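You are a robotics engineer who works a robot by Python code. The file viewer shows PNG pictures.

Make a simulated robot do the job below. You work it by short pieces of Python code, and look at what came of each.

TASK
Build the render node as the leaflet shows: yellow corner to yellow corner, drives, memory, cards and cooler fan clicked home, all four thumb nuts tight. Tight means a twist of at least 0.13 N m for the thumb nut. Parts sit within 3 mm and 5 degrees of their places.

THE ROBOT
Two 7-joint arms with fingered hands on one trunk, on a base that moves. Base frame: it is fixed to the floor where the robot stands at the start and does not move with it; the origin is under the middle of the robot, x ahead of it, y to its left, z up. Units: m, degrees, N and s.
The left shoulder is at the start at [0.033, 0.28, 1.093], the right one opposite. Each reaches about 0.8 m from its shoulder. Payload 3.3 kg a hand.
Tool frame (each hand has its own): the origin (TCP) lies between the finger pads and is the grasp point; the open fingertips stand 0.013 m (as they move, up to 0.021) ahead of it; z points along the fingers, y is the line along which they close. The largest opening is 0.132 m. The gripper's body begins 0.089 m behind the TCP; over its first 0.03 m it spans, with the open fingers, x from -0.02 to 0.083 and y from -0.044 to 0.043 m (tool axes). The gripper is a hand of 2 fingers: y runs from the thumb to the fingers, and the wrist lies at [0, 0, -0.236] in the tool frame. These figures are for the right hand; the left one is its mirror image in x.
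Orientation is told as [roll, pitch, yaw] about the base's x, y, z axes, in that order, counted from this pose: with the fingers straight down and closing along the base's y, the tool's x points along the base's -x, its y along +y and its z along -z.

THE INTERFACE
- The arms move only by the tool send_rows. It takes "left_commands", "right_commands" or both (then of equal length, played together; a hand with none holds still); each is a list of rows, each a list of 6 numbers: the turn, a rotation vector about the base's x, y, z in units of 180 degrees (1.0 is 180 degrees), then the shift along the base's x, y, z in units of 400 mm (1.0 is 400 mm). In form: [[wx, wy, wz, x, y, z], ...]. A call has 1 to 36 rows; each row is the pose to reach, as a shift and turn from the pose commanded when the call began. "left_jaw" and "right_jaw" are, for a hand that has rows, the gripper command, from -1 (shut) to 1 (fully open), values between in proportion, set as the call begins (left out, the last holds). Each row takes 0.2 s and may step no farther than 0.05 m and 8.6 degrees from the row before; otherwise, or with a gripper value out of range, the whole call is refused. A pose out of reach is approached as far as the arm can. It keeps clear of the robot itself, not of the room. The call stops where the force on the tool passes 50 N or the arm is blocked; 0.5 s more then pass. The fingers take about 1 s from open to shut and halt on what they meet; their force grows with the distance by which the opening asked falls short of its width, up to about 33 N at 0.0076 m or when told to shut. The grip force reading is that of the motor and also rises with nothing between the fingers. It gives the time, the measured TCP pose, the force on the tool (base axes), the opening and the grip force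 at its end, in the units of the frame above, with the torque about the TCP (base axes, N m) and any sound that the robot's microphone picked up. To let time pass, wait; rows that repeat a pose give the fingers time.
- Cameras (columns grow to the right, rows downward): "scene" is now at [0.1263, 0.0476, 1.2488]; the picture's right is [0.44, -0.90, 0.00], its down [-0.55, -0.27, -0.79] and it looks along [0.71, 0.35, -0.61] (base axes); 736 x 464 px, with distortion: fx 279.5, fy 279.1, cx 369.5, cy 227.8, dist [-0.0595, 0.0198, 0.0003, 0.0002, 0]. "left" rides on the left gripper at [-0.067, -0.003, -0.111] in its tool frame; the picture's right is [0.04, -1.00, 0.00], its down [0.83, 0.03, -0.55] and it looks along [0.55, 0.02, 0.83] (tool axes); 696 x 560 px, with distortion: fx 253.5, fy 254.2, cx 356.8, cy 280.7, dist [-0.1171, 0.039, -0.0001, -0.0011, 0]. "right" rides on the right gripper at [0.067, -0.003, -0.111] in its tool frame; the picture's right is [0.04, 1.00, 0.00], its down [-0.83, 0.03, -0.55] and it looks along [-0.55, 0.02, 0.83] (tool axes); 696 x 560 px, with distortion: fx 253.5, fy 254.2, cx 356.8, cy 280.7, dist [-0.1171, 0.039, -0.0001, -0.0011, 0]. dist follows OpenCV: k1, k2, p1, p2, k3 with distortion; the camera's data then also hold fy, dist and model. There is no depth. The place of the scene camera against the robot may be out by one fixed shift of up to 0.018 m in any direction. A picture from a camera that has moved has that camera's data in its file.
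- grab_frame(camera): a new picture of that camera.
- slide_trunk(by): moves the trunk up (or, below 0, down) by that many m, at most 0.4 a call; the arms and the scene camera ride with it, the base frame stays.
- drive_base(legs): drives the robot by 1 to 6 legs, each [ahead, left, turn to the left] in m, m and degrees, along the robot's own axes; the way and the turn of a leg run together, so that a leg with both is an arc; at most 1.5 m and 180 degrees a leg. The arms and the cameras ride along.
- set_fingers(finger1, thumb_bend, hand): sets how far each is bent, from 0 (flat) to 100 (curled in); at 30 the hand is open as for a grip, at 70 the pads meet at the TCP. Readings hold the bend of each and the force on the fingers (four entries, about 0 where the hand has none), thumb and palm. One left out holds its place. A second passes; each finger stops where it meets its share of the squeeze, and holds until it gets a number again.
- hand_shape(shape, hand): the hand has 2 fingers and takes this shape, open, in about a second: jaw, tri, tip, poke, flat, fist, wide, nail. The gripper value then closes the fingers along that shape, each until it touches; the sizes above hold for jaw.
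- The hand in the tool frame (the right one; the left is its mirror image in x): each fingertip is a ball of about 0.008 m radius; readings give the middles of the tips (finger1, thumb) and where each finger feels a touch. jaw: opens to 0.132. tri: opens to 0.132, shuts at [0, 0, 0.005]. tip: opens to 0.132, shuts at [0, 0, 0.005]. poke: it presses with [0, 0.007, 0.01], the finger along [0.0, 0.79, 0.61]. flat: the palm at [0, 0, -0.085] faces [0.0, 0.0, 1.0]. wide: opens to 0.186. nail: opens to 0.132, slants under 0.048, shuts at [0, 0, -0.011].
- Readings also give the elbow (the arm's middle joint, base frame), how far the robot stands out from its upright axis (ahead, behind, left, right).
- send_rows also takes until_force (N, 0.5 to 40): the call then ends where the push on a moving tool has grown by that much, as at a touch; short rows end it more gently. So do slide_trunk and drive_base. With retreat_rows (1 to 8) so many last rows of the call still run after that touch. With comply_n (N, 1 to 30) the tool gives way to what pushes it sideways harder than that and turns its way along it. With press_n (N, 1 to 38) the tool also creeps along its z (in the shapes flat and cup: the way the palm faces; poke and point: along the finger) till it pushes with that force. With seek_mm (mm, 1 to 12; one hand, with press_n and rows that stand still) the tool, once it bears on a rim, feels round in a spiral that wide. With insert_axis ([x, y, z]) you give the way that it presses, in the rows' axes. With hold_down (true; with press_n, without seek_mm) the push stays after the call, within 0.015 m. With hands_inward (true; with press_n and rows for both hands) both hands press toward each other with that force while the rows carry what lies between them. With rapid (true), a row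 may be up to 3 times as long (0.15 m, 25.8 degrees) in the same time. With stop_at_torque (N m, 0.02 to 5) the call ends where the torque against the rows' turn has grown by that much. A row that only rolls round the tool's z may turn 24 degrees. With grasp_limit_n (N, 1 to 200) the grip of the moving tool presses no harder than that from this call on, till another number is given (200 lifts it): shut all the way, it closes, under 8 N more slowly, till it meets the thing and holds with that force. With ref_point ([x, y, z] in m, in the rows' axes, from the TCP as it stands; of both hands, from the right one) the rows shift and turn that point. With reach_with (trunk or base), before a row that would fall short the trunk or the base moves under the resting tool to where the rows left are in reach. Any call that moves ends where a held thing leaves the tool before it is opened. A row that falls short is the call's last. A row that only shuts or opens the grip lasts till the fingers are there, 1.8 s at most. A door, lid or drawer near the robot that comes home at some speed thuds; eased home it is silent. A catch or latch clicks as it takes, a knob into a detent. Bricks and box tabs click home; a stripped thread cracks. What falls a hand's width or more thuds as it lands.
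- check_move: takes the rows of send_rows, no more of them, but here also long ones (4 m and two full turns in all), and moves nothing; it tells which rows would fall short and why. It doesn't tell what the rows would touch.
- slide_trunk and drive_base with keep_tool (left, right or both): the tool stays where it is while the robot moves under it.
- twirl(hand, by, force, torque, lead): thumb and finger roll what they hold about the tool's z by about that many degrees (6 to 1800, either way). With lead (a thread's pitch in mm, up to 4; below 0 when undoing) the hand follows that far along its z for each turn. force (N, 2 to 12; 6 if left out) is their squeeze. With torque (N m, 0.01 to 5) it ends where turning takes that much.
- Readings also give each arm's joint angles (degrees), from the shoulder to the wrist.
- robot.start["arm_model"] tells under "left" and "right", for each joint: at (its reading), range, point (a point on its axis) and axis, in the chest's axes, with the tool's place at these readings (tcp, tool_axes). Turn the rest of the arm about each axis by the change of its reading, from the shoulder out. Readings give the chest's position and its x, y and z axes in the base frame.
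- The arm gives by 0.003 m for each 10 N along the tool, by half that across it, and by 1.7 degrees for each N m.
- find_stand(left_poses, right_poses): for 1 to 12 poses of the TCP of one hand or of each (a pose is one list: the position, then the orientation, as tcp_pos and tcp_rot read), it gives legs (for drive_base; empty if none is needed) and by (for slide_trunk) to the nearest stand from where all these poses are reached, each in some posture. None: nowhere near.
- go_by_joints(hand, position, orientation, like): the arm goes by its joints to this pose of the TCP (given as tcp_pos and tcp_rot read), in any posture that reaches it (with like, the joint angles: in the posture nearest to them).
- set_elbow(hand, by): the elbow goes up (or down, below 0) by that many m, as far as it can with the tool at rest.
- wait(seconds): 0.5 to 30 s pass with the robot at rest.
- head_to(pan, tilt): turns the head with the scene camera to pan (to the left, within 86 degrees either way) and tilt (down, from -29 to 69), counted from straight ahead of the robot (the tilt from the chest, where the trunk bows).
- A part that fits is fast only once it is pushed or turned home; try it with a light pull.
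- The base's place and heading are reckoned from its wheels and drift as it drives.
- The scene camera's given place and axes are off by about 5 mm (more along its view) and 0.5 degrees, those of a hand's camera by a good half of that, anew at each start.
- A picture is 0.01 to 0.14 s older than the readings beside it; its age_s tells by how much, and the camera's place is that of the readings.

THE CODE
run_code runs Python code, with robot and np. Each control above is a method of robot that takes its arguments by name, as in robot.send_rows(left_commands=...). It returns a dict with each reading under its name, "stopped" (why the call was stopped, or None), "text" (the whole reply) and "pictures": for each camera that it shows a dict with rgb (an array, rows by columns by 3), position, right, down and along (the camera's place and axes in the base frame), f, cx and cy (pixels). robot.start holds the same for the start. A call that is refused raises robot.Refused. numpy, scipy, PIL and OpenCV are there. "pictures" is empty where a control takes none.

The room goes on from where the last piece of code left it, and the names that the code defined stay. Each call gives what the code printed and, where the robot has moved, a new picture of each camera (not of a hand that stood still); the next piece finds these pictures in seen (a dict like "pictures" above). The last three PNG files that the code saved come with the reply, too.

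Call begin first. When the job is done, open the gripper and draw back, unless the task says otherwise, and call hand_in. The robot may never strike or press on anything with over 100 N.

Request:
begin()

```text
The code runs in /workdir/runs/start0.
t: 0.0
left_tcp_pos: [0.2461, 0.2449, 1.0263]
left_tcp_rot: [-0.1, 0.1, 0.0]
left_contact_force: [-0.4, 0.6, 0.9]
left_moment: [-0.01, -0.01, -0.01]
left_finger_gap: 0.1321
left_grasp_force: 0.0
left_shape: jaw
left_bend: [30.0, 30.0]
left_finger forces: [0.0, 0.0, 0.0, 0.1, 0.1, 0.1]
left_fingertips: [[-0.0007, 0.0738, 0.0054], [-0.0006, -0.0753, 0.0054]]
left_joint angles: [-5.5, 146.6, 53.3, 132.9, -55.5, 56.6, -84.6]
left_elbow: [0.0931, 0.4189, 1.3416]
right_tcp_pos: [0.2807, 0.0422, 1.1575]
right_tcp_rot: [0.0, 0.1, 0.0]
right_contact_force: [0.0, 0.6, -0.4]
right_moment: [0.02, -0.06, -0.03]
right_finger_gap: 0.132
right_grasp_force: 0.1
right_shape: jaw
right_bend: [30.0, 30.0]
right_finger forces: [0.0, 0.0, 0.1, 0.0, 0.1, 0.1]
right_fingertips: [[0.0001, 0.074, 0.0051], [-0.0007, -0.0739, 0.0053]]
right_joint angles: [158.8, -17.3, -130.8, 54.3, 51.0, 100.5, -168.5]
right_elbow: [0.1613, -0.1748, 1.332]
trunk travel left (down, up): [-0.375, 0.386]
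robot x, y, heading: [0.0031, -0.0008, 0.1]
stands out: [0.337, 0.28, 0.495, 0.344]
chest position: [0.0159, 0.0014, 1.0933]
chest axes: [[0.9978, -0.0001, -0.0661], [0.0, 1.0, -0.0015], [0.0661, 0.0015, 0.9978]]
head pan, tilt: [26.2, 37.5]
at 0 s; pictures: scene, right, left
```

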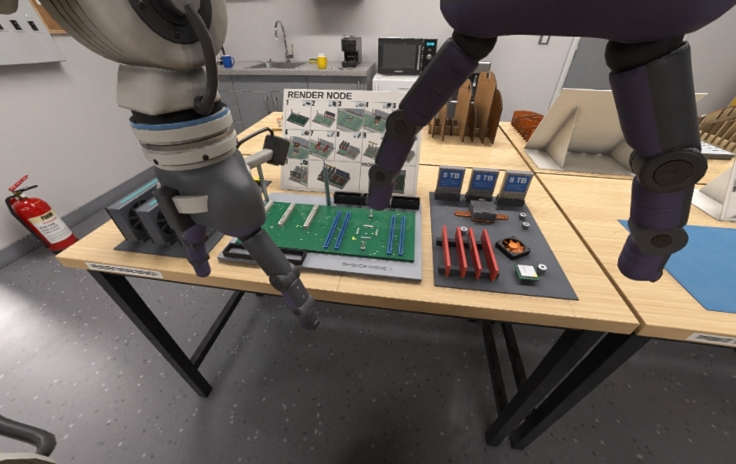

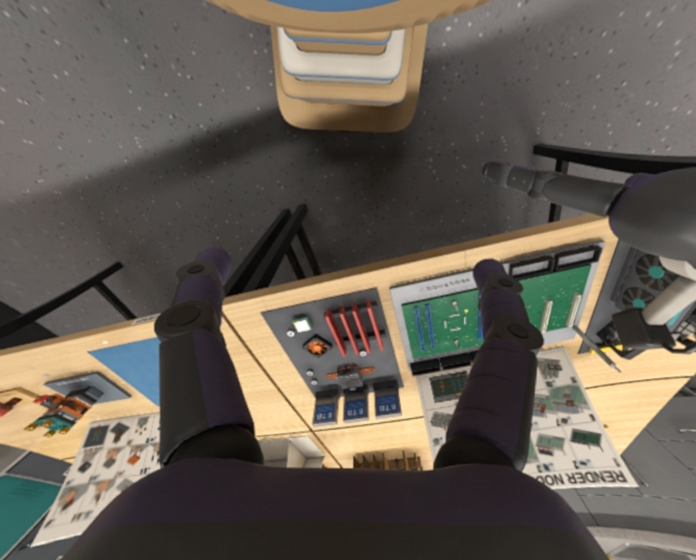

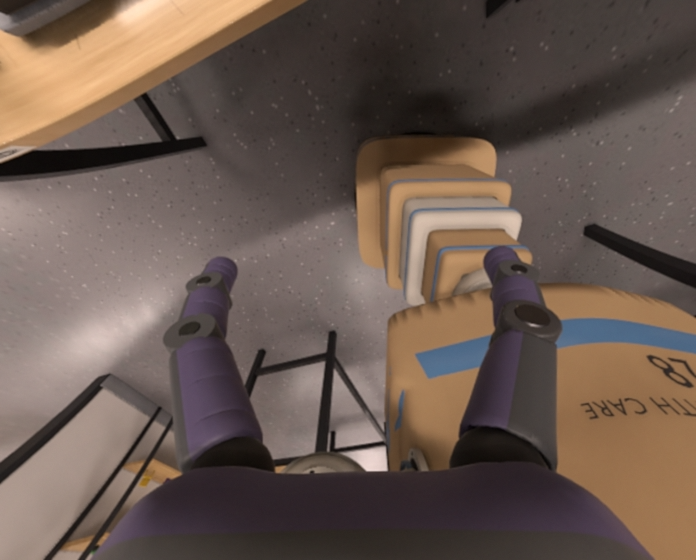

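```python
import numpy as np, cv2
from PIL import Image
print(robot.start.keys())
print(robot.start['arm_model'])
for k,v in robot.start['pictures'].items():
    print(k,{a:(b if a!='rgb' else b.shape) for a,b in v.items()})
im=robot.start['pictures']['scene']['rgb']
Image.fromarray(im[80:310,90:600]).resize((1530,690),Image.LANCZOS).save('a.png')
print([m for m in dir(robot) if not m.startswith('_')])
```

```text
dict_keys(['stopped', 'text', 't', 'left_tcp_pos', 'left_tcp_rot', 'left_contact_force', 'left_moment', 'left_finger_gap', 'left_grasp_force', 'left_shape', 'left_bend', 'left_finger forces', 'left_fingertips', 'left_joint angles', 'left_elbow', 'right_tcp_pos', 'right_tcp_rot', 'right_contact_force', 'right_moment', 'right_finger_gap', 'right_grasp_force', 'right_shape', 'right_bend', 'right_finger forces', 'right_fingertips', 'right_joint angles', 'right_elbow', 'trunk travel left (down, up)', 'robot x, y, heading', 'stands out', 'chest position', 'chest axes', 'head pan, tilt', 'pictures', 'arm_model'])
{'left': {'at': [-5.53, 146.59, 53.33, 132.92, -55.53, 56.59, -84.56], 'range': [[-66.0, 170.0], [-23.0, 147.0], [-147.0, 147.0], [2.0, 144.0], [-84.0, 84.0], [-115.0, 115.0], [-172.0, 172.0]], 'point': [[0.0171, 0.2125, 0.0011], [0.0171, 0.2786, 0.0012], [0.0239, 0.3266, 0.0739], [0.0579, 0.4196, 0.2543], [0.1535, 0.2468, 0.2222], [0.2148, 0.2413, 0.1873], [0.2185, 0.2414, 0.1325]], 'axis': [[0.0001, -1.0, -0.0015], [0.9956, 0.0002, -0.0939], [-0.0783, -0.5494, -0.8319], [0.7676, 0.4992, -0.4019], [-0.4905, 0.0539, -0.8698], [0.0943, 0.9955, 0.0085], [-0.0676, -0.0021, 0.9977]], 'slides': [False, False, False, False, False, False, False], 'tcp': [0.2307, 0.2418, -0.0485], 'tool_axes': [[-0.9977, -0.0001, -0.0676], [-0.0002, 1.0, 0.0021], [0.0676, 0.0021, -0.9977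]]}, 'right': {'at': [158.84, -17.28, -130.75, 54.35, 50.96, 100.54, -168.54], 'range': [[-66.0, 170.0], [-23.0, 147.0], [-147.0, 147.0], [2.0, 144.0], [-84.0, 84.0], [-115.0, 115.0], [-172.0, 172.0]], 'point': [[0.0171, -0.2158, 0.0005], [0.0171, -0.2819, 0.0004], [0.047, -0.256, 0.0783], [0.1318, -0.1752, 0.2475], [0.2555, -0.0297, 0.307], [0.2409, 0.0384, 0.3191], [0.2446, 0.0386, 0.2643]], 'axis': [[0.0001, -1.0, -0.0015], [0.9335, 0.0006, -0.3586], [0.3424, 0.2958, 0.8918], [-0.7768, 0.6231, 0.0915], [-0.0299, -0.1817, 0.9829], [-0.9779, -0.1984, -0.0665], [0.0673, 0.0024, -0.9977]], 'slides': [False, False, False, False, False, False, False], 'tcp': [0.2568, 0.039, 0.0833], 'tool_axes': [[-0.9977, 0.0004, -0.0673], [0.0002, 1.0, 0.0024], [0.0673, 0.0024, -0.9977]]}}
scene {'position': array([0.1263, 0.0476, 1.2488]), 'right': array([ 4.411e-01, -8.975e-01,  2.000e-04]), 'down': array([-0.5488, -0.2699, -0.7912]), 'along': array([ 0.7101,  0.3489, -0.6116]), 'f': 279.5, 'cx': 369.5, 'cy': 227.8, 'fy': 279.1, 'dist': array([-0.0595,  0.0198,  0.0003,  0.0002,  0.    ]), 'model': 'radial', 'age_s': 0.044, 'rgb': (464, 736, 3)}
right {'position': array([0.2142, 0.0406, 1.2674]), 'right': array([-3.930e-02,  9.993e-01,  1.000e-04]), 'down': array([0.8331, 0.0327, 0.5522]), 'along': array([ 0.5517,  0.0218, -0.8338]), 'f': 253.5, 'cx': 356.8, 'cy': 280.7, 'fy': 254.2, 'dist': array([-1.171e-01,  3.900e-02, -1.000e-04, -1.100e-03,  0.000e+00]), 'model': 'radial', 'age_s': 0.025, 'rgb': (560, 696, 3)}
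left {'position': array([0.3117, 0.243 , 1.1371]), 'right': array([-0.0424, -0.9991,  0.0014]), 'down': array([-0.8319,  0.0361,  0.5537]), 'along': array([-0.5533,  0.0223, -0.8327]), 'f': 253.5, 'cx': 356.8, 'cy': 280.7, 'fy': 254.2, 'dist': array([-1.171e-01,  3.900e-02, -1.000e-04, -1.100e-03,  0.000e+00]), 'model': 'radial', 'age_s': 0.038, 'rgb': (560, 696, 3)}
['Refused', 'start']
at 0 s; pictures: a.png
```

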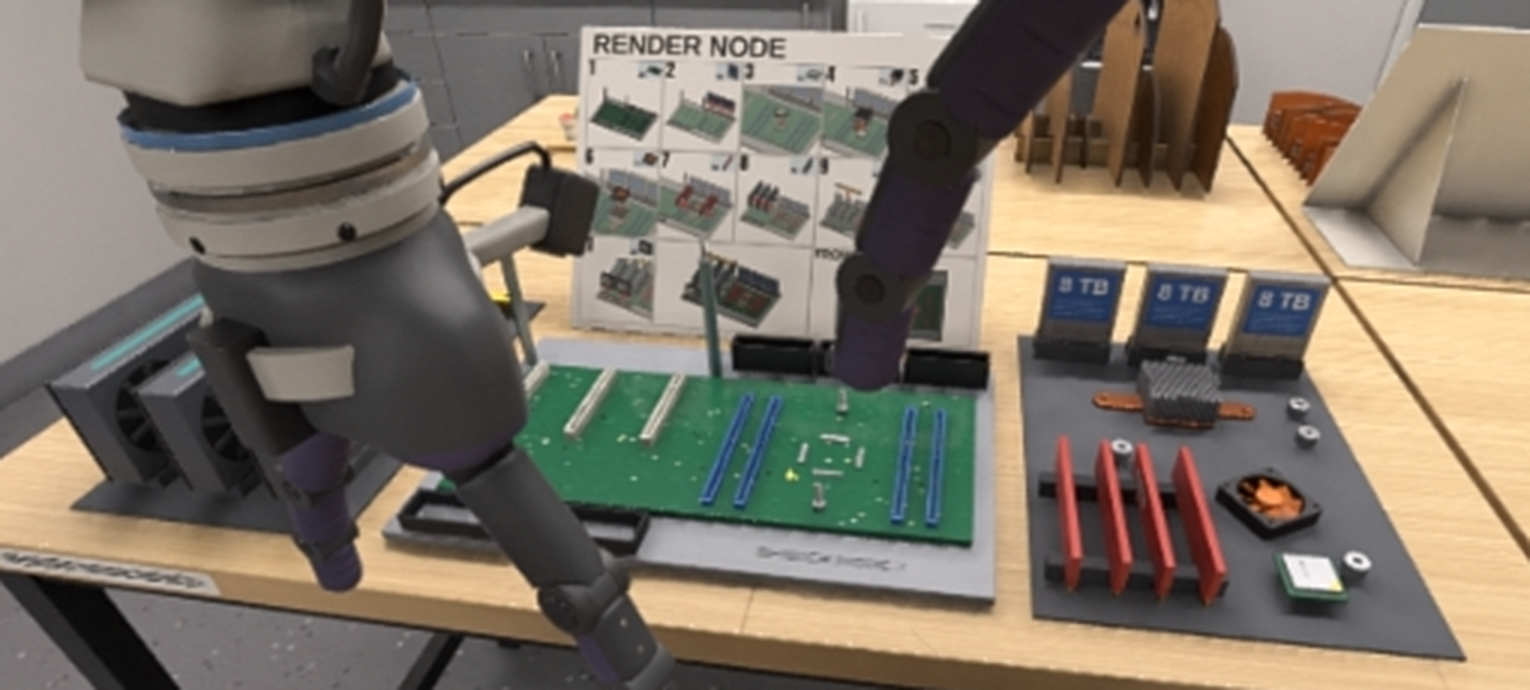

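```python
from scipy.spatial.transform import Rotation as Rot
import pickle, os, time
np.set_printoptions(precision=4, suppress=True, linewidth=150)
R0=np.diag([-1.,1,-1])
def rpy2R(r): return Rot.from_euler('xyz',r,degrees=True).as_matrix()@R0
def R2rpy(R): return Rot.from_matrix(R@R0.T).as_euler('xyz',degrees=True)
def Kof(p): return np.array([[p['f'],0,p['cx']],[0,p['fy'],p['cy']],[0,0,1.]])
def Rof(p):
    M=np.array([p['right'],p['down'],p['along']]).T
    u,s,v=np.linalg.svd(M); return u@v
def ray(p,uv):
    q=cv2.undistortPointsIter(np.array([[uv]],float),Kof(p),np.array(p['dist'],float),None,None,(3,100,1e-9))[0,0]
    d=Rof(p)@np.array([q[0],q[1],1.]); return np.array(p['position'],float),d/np.linalg.norm(d)
def onz(p,uv,z):
    o,d=ray(p,uv); return o+d*(z-o[2])/d[2]
def proj(p,X):
    X=np.atleast_2d(np.array(X,float)); c=(X-p['position'])@Rof(p)
    uv,_=cv2.projectPoints(c,np.zeros(3),np.zeros(3),Kof(p),np.array(p['dist'],float)); return uv[:,0].squeeze()
def tri(obs):
    A=np.zeros((3,3));b=np.zeros(3);rs=[]
    for p,uv in obs:
        o,d=ray(p,uv);M=np.eye(3)-np.outer(d,d);A+=M;b+=M@o;rs.append((o,M))
    X=np.linalg.solve(A,b); return X,[round(float(np.linalg.norm(M@(X-o))),4) for o,M in rs]
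def crop(p,box,s=3,fn='a.png',rot=0,grid=True):
    x0,y0,x1,y1=box; im=p['rgb'][y0:y1,x0:x1]
    im=cv2.resize(im,None,fx=s,fy=s,interpolation=cv2.INTER_CUBIC).copy()
    if grid:
        st=10 if s>=6 else (20 if s>=3 else 50)
        for x in range((x0//st+1)*st,x1,st):
            X=int((x-x0+.5)*s); cv2.line(im,(X,0),(X,8),(255,255,0),1); cv2.putText(im,str(x),(X-12,20),0,.4,(255,255,0),1)
        for y in range((y0//st+1)*st,y1,st):
            Y=int((y-y0+.5)*s); cv2.line(im,(0,Y),(8,Y),(255,255,0),1); cv2.putText(im,str(y),(10,Y+4),0,.4,(255,255,0),1)
    if rot: im=np.rot90(im,rot)
    Image.fromarray(im).save(fn)
S0=robot.start['pictures']
crop(S0['scene'],(400,150,620,320),5,'a.png')
crop(S0['right'],(230,260,440,440),5,'b.png')
```

```text
at 0 s; pictures: a.png, b.png
```

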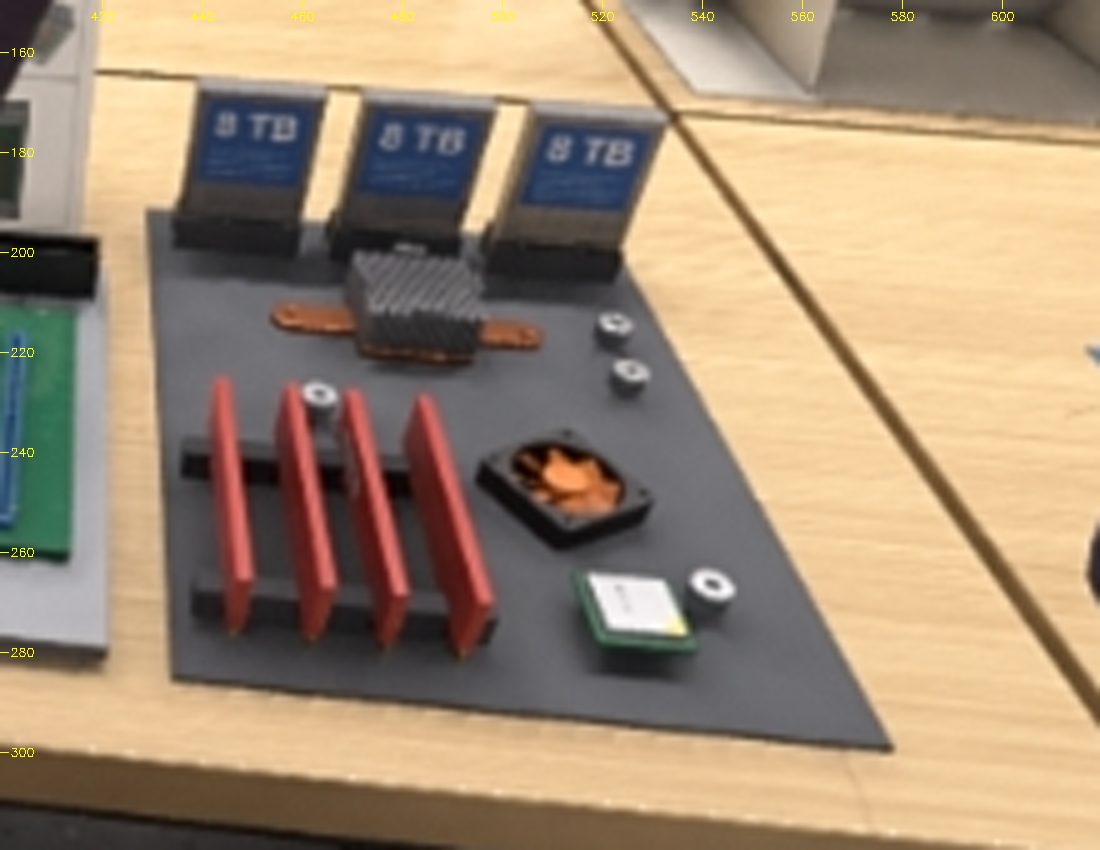

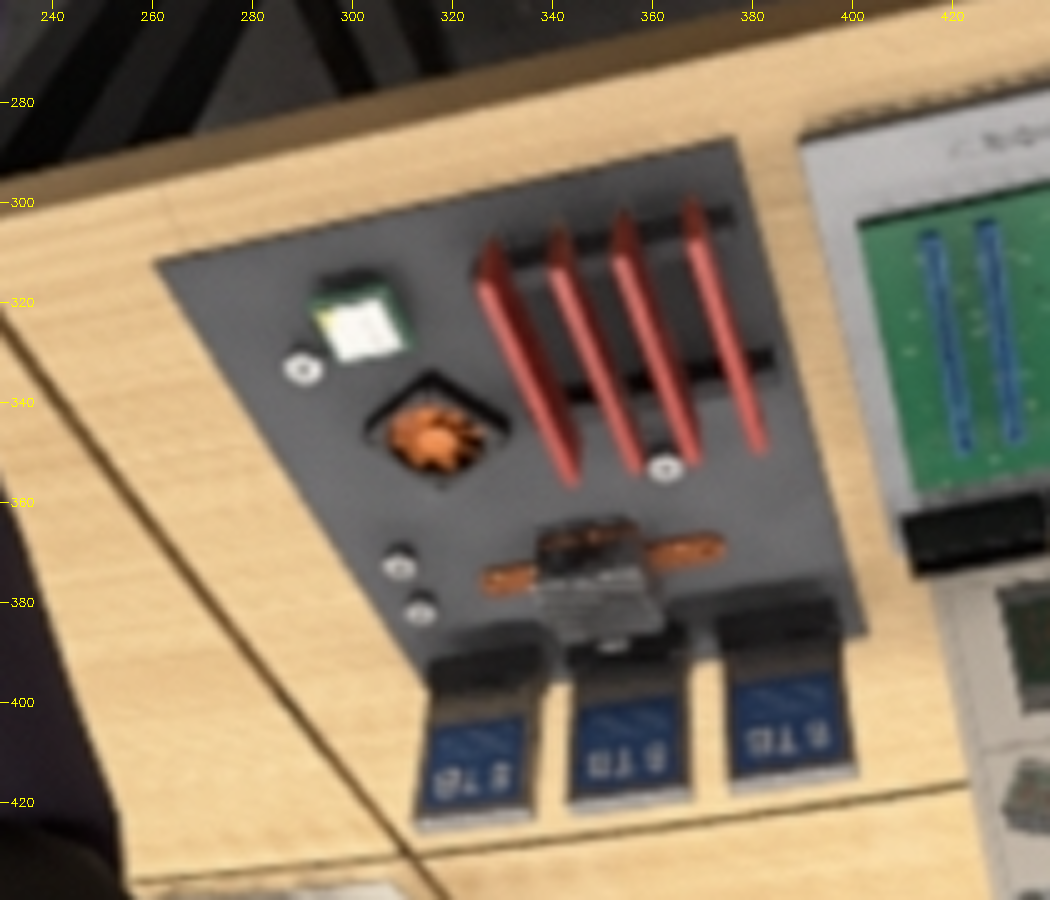

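```python
s,r=S0['scene'],S0['right']
for a,b in [((578,299),(261,312)),((434,285.5),(376.5,287.5)),((429,191.5),(403,386)),((542,267),(290,333)),((513,244),(316.5,347)),((420.5,279.5),(389.5,288))]:
    print(tri([(s,a),(r,b)]))
```

```text
(array([ 0.6343, -0.1837,  0.7889]), [0.0001, 0.0001])
(array([0.5723, 0.1026, 0.7535]), [0.001, 0.001])
(array([1.0233, 0.2428, 0.7278]), [0.0018, 0.0018])
(array([ 0.7046, -0.1164,  0.7881]), [0.0015, 0.0015])
(array([ 0.7271, -0.0433,  0.8134]), [0.0018, 0.0018])
(array([0.5614, 0.1327, 0.7697]), [0.0003, 0.0003])
at 0 s; pictures: none, as the robot has not moved
```

```python
def topview(p,z,xr,yr,res=0.001,fn=None,gridstep=0.05):
    xs=np.arange(xr[1],xr[0],-res); ys=np.arange(yr[1],yr[0],-res)
    X,Y=np.meshgrid(xs,ys,indexing='ij'); P=np.stack([X,Y,np.full_like(X,z)],-1).reshape(-1,3)
    c=(P-p['position'])@Rof(p); x=c[:,0]/c[:,2];y=c[:,1]/c[:,2]; r2=x*x+y*y;k=p['dist']
    f=1+k[0]*r2+k[1]*r2*r2
    u=p['f']*(x*f+2*k[2]*x*y+k[3]*(r2+2*x*x))+p['cx']; v=p['fy']*(y*f+k[2]*(r2+2*y*y)+2*k[3]*x*y)+p['cy']
    u[c[:,2]<=0]=-1
    im=cv2.remap(p['rgb'],u.reshape(X.shape).astype('f4'),v.reshape(X.shape).astype('f4'),cv2.INTER_CUBIC)
    if gridstep:
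        for x in np.arange(np.ceil(xr[0]/gridstep),xr[1]/gridstep)*gridstep:
            i=int(round((xr[1]-x)/res)); cv2.line(im,(0,i),(10,i),(255,255,0),1); cv2.putText(im,'%.3g'%x,(12,i+4),0,.4,(255,255,0),1)
        for y in np.arange(np.ceil(yr[0]/gridstep),yr[1]/gridstep)*gridstep:
            j=int(round((yr[1]-y)/res)); cv2.line(im,(j,0),(j,10),(255,255,0),1); cv2.putText(im,'%.3g'%y,(j-14,22),0,.4,(255,255,0),1)
    if fn: Image.fromarray(im).save(fn)
    return im
topview(s,0.78,(0.1,1.2),(-0.5,1.1),0.0013,'a.png',0.1)
topview(r,0.78,(0.1,1.2),(-0.5,1.1),0.0013,'b.png',0.1);
```

```text
at 0 s; pictures: a.png, b.png
```

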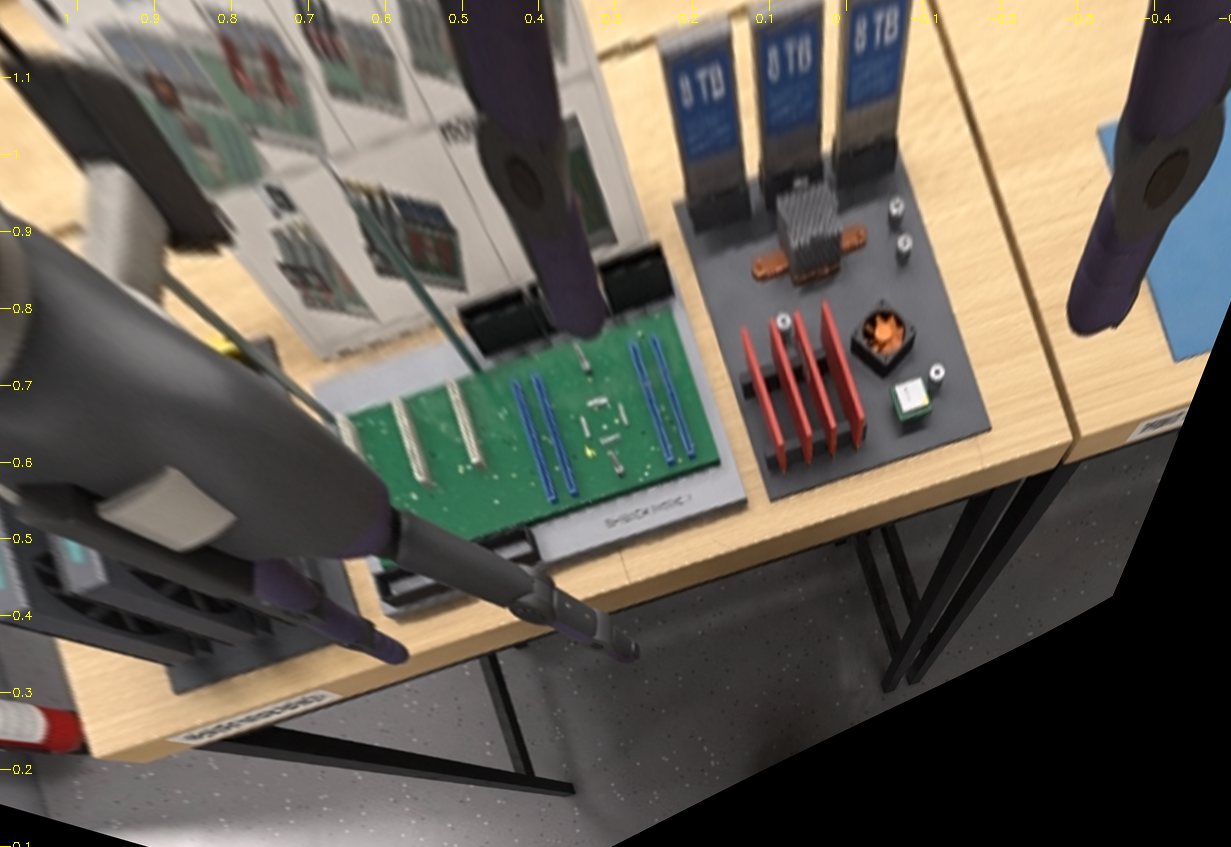

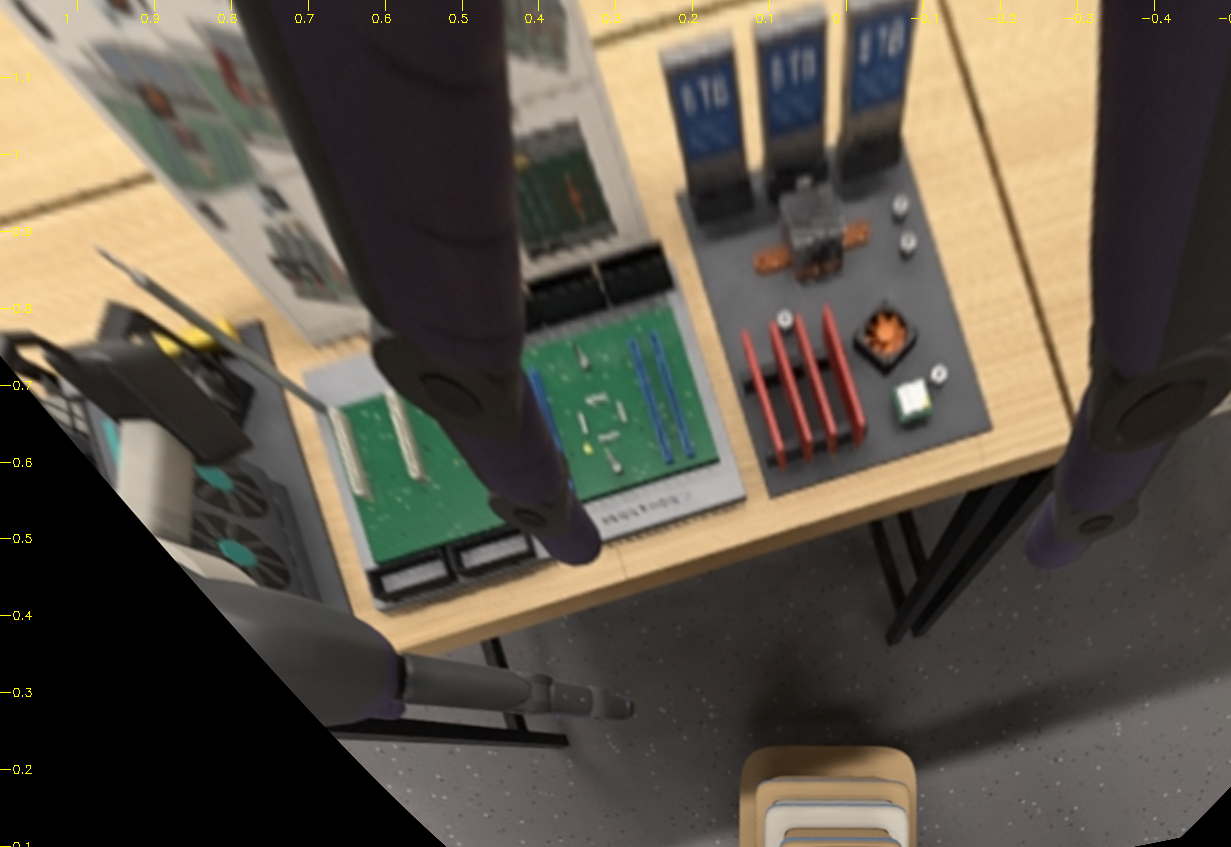

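```python
TH=18.0
def T2B(p):
    c,s_=np.cos(np.radians(TH)),np.sin(np.radians(TH)); p=np.array(p,float)
    return np.array([c*p[0]-s_*p[1],s_*p[0]+c*p[1],p[2]])
def B2T(p):
    c,s_=np.cos(np.radians(TH)),np.sin(np.radians(TH)); p=np.array(p,float)
    return np.array([c*p[0]+s_*p[1],-s_*p[0]+c*p[1],p[2]])
for P in [[(0.93,-0.25,0.86)],[(0.72,0.07,0.82)],[(0.93,-0.25,0.86),(0.84,0.07,0.86),(0.6,-0.3,0.8)]]:
    r_=robot.find_stand(right_poses=[list(T2B(p))+[0,0,TH] for p in P])
    print({k:v for k,v in r_.items() if k!='pictures'})
```

```text
{'stopped': None, 'text': 'legs: [[0.3, 0.0, 0.0], [0.0, 0.0, 60.0]]\nby: 0.0', 'legs': [[0.3, 0.0, 0.0], [0.0, 0.0, 60.0]], 'by': 0.0}
{'stopped': None, 'text': 'legs: [[0.3, 0.3, 0.0]]\nby: 0.0', 'legs': [[0.3, 0.3, 0.0]], 'by': 0.0}
{'stopped': None, 'text': 'legs: [[0.3, 0.225, 0.0], [0.0, 0.0, 60.0]]\nby: 0.0', 'legs': [[0.3, 0.225, 0.0], [0.0, 0.0, 60.0]], 'by': 0.0}
at 0 s; pictures: scene
```

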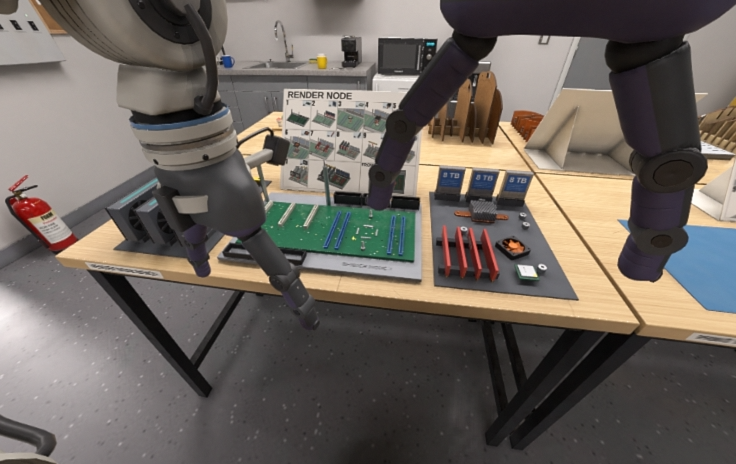

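```python
cur=dict(robot.start)
def upd(r):
    global cur
    for k,v in r.items():
        if k!='pictures': cur[k]=v
    return r
def RT(): return Rot.from_euler('z',TH,degrees=True).as_matrix()
def pos(h): return B2T(cur[h+'_tcp_pos'])
def rotm(h): return RT().T@rpy2R(cur[h+'_tcp_rot'])
def rpy(h): return R2rpy(rotm(h))
def frc(h): return B2T(cur[h+'_contact_force'])
def st(h=None):
    for k in ([h] if h else ['left','right']):
        print(k,'p',pos(k),'rpy',rpy(k).round(1),'F',frc(k).round(1),'M',B2T(cur[k+'_moment']).round(2),'gap',cur[k+'_finger_gap'],'g',cur[k+'_grasp_force'],'q',np.round(cur[k+'_joint angles']).astype(int).tolist(),'stop:',cur.get('stopped'))
def base():
    b=cur['robot x, y, heading']; print('base',B2T([b[0],b[1],0])[:2],b[2]-TH,'chest',B2T(cur['chest position']),'out',cur['stands out'],'trunk',cur['trunk travel left (down, up)'],'t',cur['t'])
def extra(r):
    keys=set(cur.keys())
    for l in r['text'].split('\n'):
        k=l.split(':')[0]
        if k not in robot.start: print('  >',l)
def toT(p):
    q=dict(p)
    for k in ['position','right','down','along']: q[k]=B2T(p[k])
    return q
def grab(c):
    r=upd(robot.grab_frame(camera=c)); return toT(r['pictures'][c])
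r_=upd(robot.drive_base(legs=[[0,0,18],[0.05,0.15,0]])); extra(r_); base(); st()
r_=upd(robot.head_to(pan=0,tilt=35))
```

```text
base [0.0525 0.1518] 0.0 chest [0.0674 0.152  1.0928] out [0.337, 0.302, 0.495, 0.344] trunk [-0.375, 0.386] t 3.0
left p [0.2962 0.3962 1.0283] rpy [-0.1  0.1  0.1] F [-0.5 -1.   0.8] M [-0.02 -0.    0.03] gap 0.1321 g 0.0 q [-6, 147, 53, 133, -55, 57, -84] stop: None
right p [0.3321 0.1936 1.1573] rpy [-0.1  0.1 -0.1] F [-0.6  0.3 -0.6] M [ 0.02 -0.02  0.01] gap 0.132 g 0.0 q [159, -17, -131, 54, 51, 101, -168] stop: None
at 4 s; pictures: scene, right, left
```

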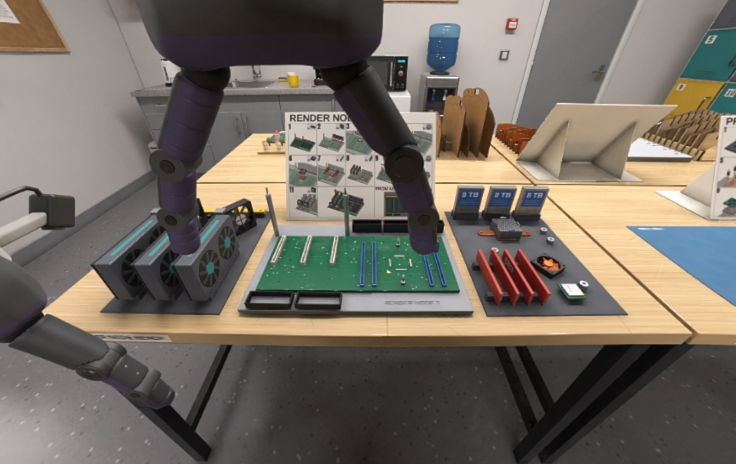

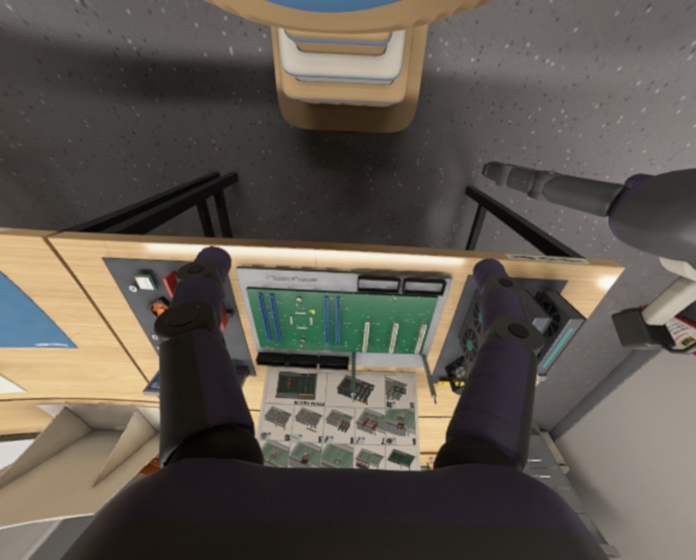

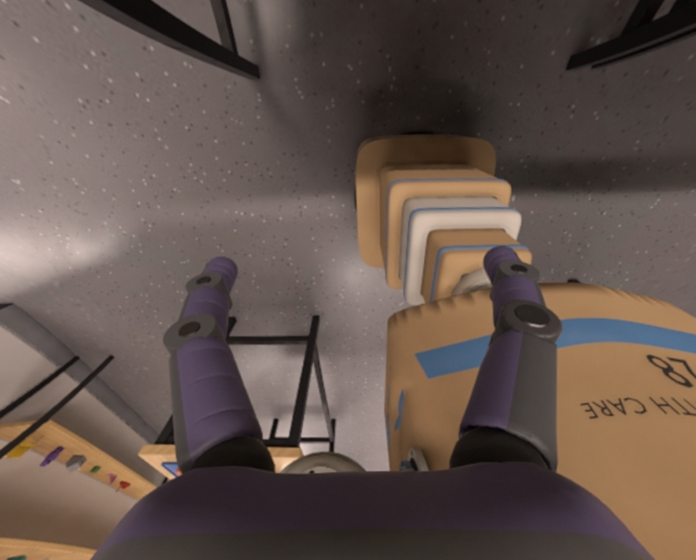

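```python
from scipy.optimize import least_squares
AM=robot.start['arm_model']
def rodr(a,t):
    K=np.array([[0,-a[2],a[1]],[a[2],0,-a[0]],[-a[1],a[0],0]]); return np.eye(3)+np.sin(t)*K+(1-np.cos(t))*K@K
AX={h:[np.array(a)/np.linalg.norm(a) for a in AM[h]['axis']] for h in AM}
def fkc(h,q):
    m=AM[h]; R=np.eye(3); t=np.zeros(3); pts=[]
    for i in range(7):
        p=np.array(m['point'][i]); pts.append(R@p+t)
        Ri=rodr(AX[h][i],np.radians(q[i]-m['at'][i]))
        t=t+R@(p-Ri@p); R=R@Ri
    return R@np.array(m['tcp'])+t, R@np.array(m['tool_axes']).T, pts
def chest():
    return B2T(cur['chest position']), RT().T@np.array(cur['chest axes']).T
def fk(h,q,ch=None):
    c,C=ch or chest(); p,R,pts=fkc(h,q); return c+C@p, C@R, [c+C@x for x in pts]
def ik(h,p,R,ch=None,q0=None,n=12,seed=0):
    ch=ch or chest(); rg=np.array(AM[h]['range']); rs=np.random.RandomState(seed); out=[]
    mid=rg.mean(1); hw=(rg[:,1]-rg[:,0])/2
    def f(q):
        a,B,_=fk(h,q,ch); return np.r_[(a-p)*10,Rot.from_matrix(B@R.T).as_rotvec()*2,0.01*((q-mid)/hw)**3]
    starts=[np.clip(q0,rg[:,0]+.1,rg[:,1]-.1)] if q0 is not None else [mid+hw*rs.uniform(-.8,.8,7) for _ in range(n)]
    for s_ in starts:
        o=least_squares(f,s_,bounds=(rg[:,0],rg[:,1]),x_scale=30,max_nfev=60)
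        e=np.linalg.norm(o.fun[:6]); mg=(hw-abs(o.x-mid)).min()
        out.append((round(e,3),round(mg,1),o.x.round(0)))
    out.sort(key=lambda a:(a[0]>0.01,a[0] if a[0]>0.01 else -a[1])); return out
for h in ['left','right']:
    p,R,pts=fk(h,cur[h+'_joint angles']); print(p,pos(h),R2rpy(R)); print(np.array(pts))
c,C=chest()
t0=time.time()
for dz in [0,0.1,0.2,0.3]:
  ch=(np.array([0.38,0.15,1.093+dz]),C)
  for P,y in [((0.72,0.07,0.82),180),((0.72,0.07,0.82),0),((0.72,0.07,0.82),90),((0.72,0.07,0.82),-90),((0.88,-0.2,0.86),90)]:
    o=ik('right',np.array(P),rpy2R([0,0,y]),ch,n=5); print(dz,P,y,o[0])
print(time.time()-t0)
```

```text
[0.2942 0.3939 1.0285] [0.2963 0.3964 1.0281] [ 0.0177 -0.0003  0.1242]
[[0.0844 0.3646 1.0924]
 [0.0844 0.4307 1.0924]
 [0.096  0.4788 1.1645]
 [0.142  0.5721 1.342 ]
 [0.2355 0.3994 1.3038]
 [0.2943 0.3939 1.2649]
 [0.2943 0.3939 1.21  ]]
[0.3288 0.1914 1.159 ] [0.3322 0.1938 1.1573] [-0.028  -0.0388  0.0629]
[[ 0.0848 -0.0637  1.0925]
 [ 0.0848 -0.1298  1.0925]
 [ 0.1198 -0.1037  1.1682]
 [ 0.2156 -0.0225  1.3312]
 [ 0.3425  0.1234  1.3823]
 [ 0.3286  0.1915  1.3953]
 [ 0.3287  0.1916  1.3404]]
0 (0.72, 0.07, 0.82) 180 (np.float64(0.0), np.float64(23.1), array([ 119.,    2., -116.,  102.,  -61.,   20.,  -80.]))
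0 (0.72, 0.07, 0.82) 0 (np.float64(0.851), np.float64(0.0), array([-66., 147.,  70., 123., -55.,   6.,  92.]))
0 (0.72, 0.07, 0.82) 90 (np.float64(0.0), np.float64(23.0), array([ 118.,    2., -115.,  102.,  -61.,   19.,    9.]))
0 (0.72, 0.07, 0.82) -90 (np.float64(0.0), np.float64(4.2), array([ 123.,   -0., -121.,  103.,  -53.,   22., -168.]))
0 (0.88, -0.2, 0.86) 90 (np.float64(0.0), np.float64(9.7), array([ 117.,   19., -137.,   55.,  -70.,   40.,  -56.]))
0.1 (0.72, 0.07, 0.82) 180 (np.float64(0.0), np.float64(21.6), array([ 101.,    0., -117.,   94.,  -62.,    5.,  -86.]))
0.1 (0.72, 0.07, 0.82) 0 (np.float64(0.0), np.float64(21.0), array([ 100.,    0., -117.,   94.,  -63.,    5.,   93.]))
0.1 (0.72, 0.07, 0.82) 90 (np.float64(0.271), np.float64(0.0), array([  20.,  -10.,  -31.,  102.,   -0., -115., -148.]))
0.1 (0.72, 0.07, 0.82) -90 (np.float64(0.0), np.float64(0.0), array([ 107.,   -3., -126.,   96.,  -52.,    9., -172.]))
0.1 (0.88, -0.2, 0.86) 90 (np.float64(0.0), np.float64(15.9), array([ 101.,   22., -126.,   50.,  -68.,   26.,  -59.]))
0.2 (0.72, 0.07, 0.82) 180 (np.float64(0.0), np.float64(20.2), array([  81.,   -1., -114.,   77.,  -64.,   -7., -101.]))
0.2 (0.72, 0.07, 0.82) 0 (np.float64(0.0), np.float64(19.3), array([  80.,   -0., -113.,   77.,  -65.,   -8.,   78.]))
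0.2 (0.72, 0.07, 0.82) 90 (np.float64(0.0), np.float64(19.5), array([  80.,   -0., -113.,   77.,  -65.,   -8.,  -12.]))
0.2 (0.72, 0.07, 0.82) -90 (np.float64(0.0), np.float64(9.0), array([  75.,    2., -103.,   75.,  -72.,  -15.,  163.]))
0.2 (0.88, -0.2, 0.86) 90 (np.float64(0.0), np.float64(22.7), array([ 57.,  -0.,   5.,  34.,  57., -85., 121.]))
0.3 (0.72, 0.07, 0.82) 180 (np.float64(0.0), np.float64(18.1), array([  60.,   -5., -103.,   47.,  -60.,  -18., -129.]))
0.3 (0.72, 0.07, 0.82) 0 (np.float64(0.0), np.float64(20.4), array([ 49.,  -3., -72.,  45., -63., -42.,  29.]))
0.3 (0.72, 0.07, 0.82) 90 (np.float64(0.0), np.float64(20.1), array([ 37.,  -3., -48.,  49., -57., -63., -82.]))
0.3 (0.72, 0.07, 0.82) -90 (np.float64(0.0), np.float64(20.1), array([ 37.,  -3., -48.,  49., -57., -63.,  97.]))
0.3 (0.88, -0.2, 0.86) 90 (np.float64(0.054), np.float64(0.5), array([ 56.,   6.,   5.,  12.,   0., -63., 171.]))
20.1939594745636
at 4 s; pictures: none, as the robot has not moved
```

```python
def rows_to(h,p=None,r=None,step=0.04,rstep=7.5,R=None,n=None,hold=0):
    p0=pos(h); Rc=rotm(h)
    p=p0 if p is None else np.array(p,float)
    if R is None: R=Rc if r is None else rpy2R(r)
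    w=Rot.from_matrix(R@Rc.T).as_rotvec(); d=p-p0
    N=n or int(max(1,np.ceil(np.linalg.norm(d)/step),np.ceil(np.degrees(np.linalg.norm(w))/rstep)))
    rows=[list(T2B(w)*(i/N)/np.pi)+list(T2B(d)*(i/N)/0.4) for i in range(1,N+1)]
    return rows+[rows[-1]]*hold
def send(h,rows,jaw=None,**kw):
    a={h+'_commands':[[float(x) for x in r] for r in rows]}
    if jaw is not None: a[h+'_jaw']=float(jaw)
    r=upd(robot.send_rows(**a,**kw))
    if r['stopped']: print('STOPPED',r['stopped'])
    extra(r)
    return r
def move(h,p=None,r=None,jaw=None,step=0.04,rstep=7.5,R=None,hold=0,**kw):
    return send(h,rows_to(h,p,r,step,rstep,R,hold=hold),jaw,**kw)
def rel(h,d,w=(0,0,0),jaw=None,step=0.04,rstep=7.5,hold=0,**kw):
    d=np.array(d,float); w=np.radians(np.array(w,float))
    N=int(max(1,np.ceil(np.linalg.norm(d)/step-1e-9),np.ceil(np.degrees(np.linalg.norm(w))/rstep-1e-9)))
    rows=[list(T2B(w)*(i/N)/np.pi)+list(T2B(d)*(i/N)/0.4) for i in range(1,N+1)]
    return send(h,rows+[rows[-1]]*hold,jaw,**kw)
def chk(h,p=None,r=None,R=None):
    o=robot.check_move(**{h+'_commands':rows_to(h,p,r,R=R)}); return o['text']
r_=upd(robot.slide_trunk(by=0.15)); extra(r_); base(); st()
r_=upd(robot.drive_base(legs=[[0.22,0.0,0]])); extra(r_); base(); st()
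r_=upd(robot.head_to(pan=0,tilt=48))
```

```text
base [0.0524 0.1516] 0.0 chest [0.0583 0.1537 1.2432] out [0.34, 0.302, 0.495, 0.344] trunk [-0.525, 0.236] t 6.7
left p [0.2976 0.3963 1.1762] rpy [-0.1  0.1 -0. ] F [-0.2 -0.9 -0.3] M [-0.01  0.01  0.02] gap 0.1321 g 0.0 q [-12, 146, 55, 131, -59, 55, -87] stop: None
right p [0.3302 0.194  1.3075] rpy [-0.1  0.2 -0.1] F [-0.9 -1.2  0.2] M [-0.01 -0.03  0.02] gap 0.132 g 0.1 q [153, -18, -130, 51, 52, 103, -167] stop: None
base [0.2731 0.1532] 0.0 chest [0.2795 0.1522 1.242 ] out [0.341, 0.297, 0.496, 0.344] trunk [-0.525, 0.236] t 8.7
left p [0.5169 0.3953 1.1767] rpy [-0.1  0.2  0. ] F [ 0.3 -0.5  0.1] M [-0.02  0.05  0.01] gap 0.1321 g 0.1 q [-11, 146, 55, 131, -59, 56, -86] stop: None
right p [0.5503 0.1937 1.3073] rpy [-0.1  0.2 -0.1] F [ 0.5 -0.4 -0.3] M [0.03 0.06 0.04] gap 0.132 g 0.0 q [154, -18, -130, 51, 53, 103, -167] stop: None
at 10 s; pictures: scene, right, left
```

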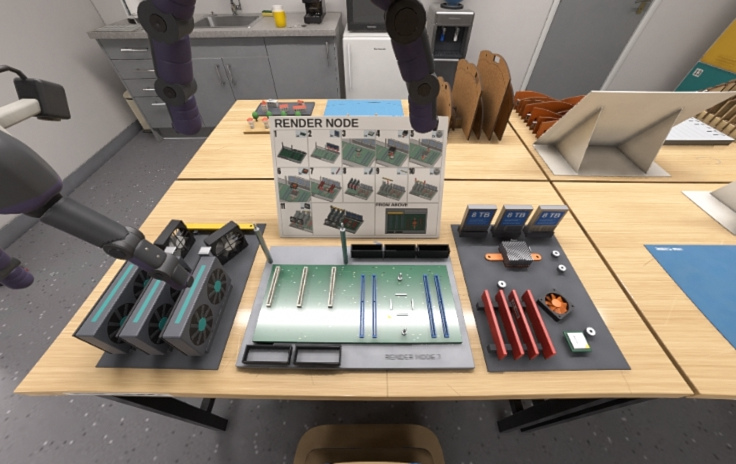

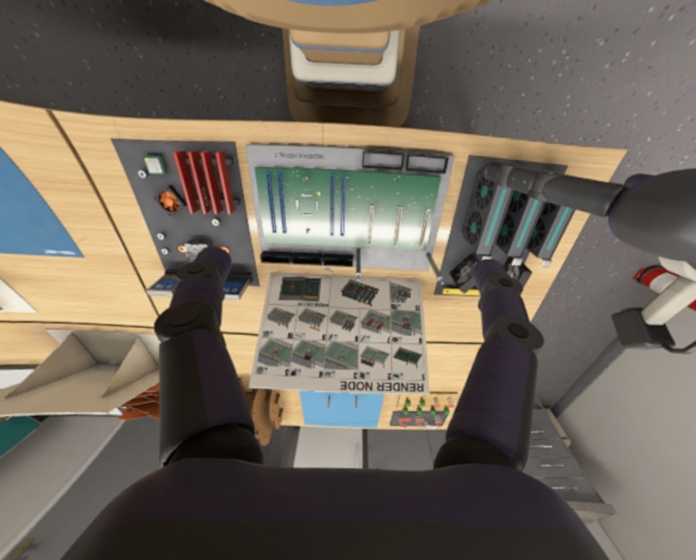

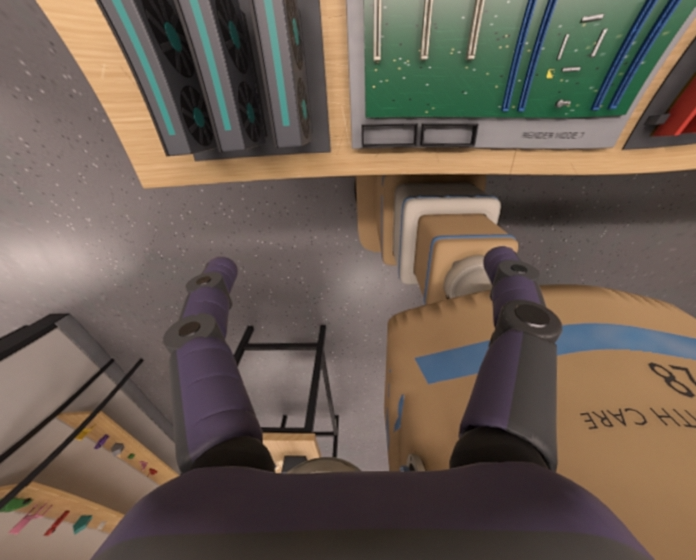

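```python
A={k:toT(v) for k,v in seen.items()}
crop(A['scene'],(230,105,490,380),4,'a.png')
crop(A['right'],(230,130,470,405),4,'b.png')
crop(A['scene'],(60,200,290,380),5,'c.png')
```

```text
at 10 s; pictures: a.png, b.png, c.png
```

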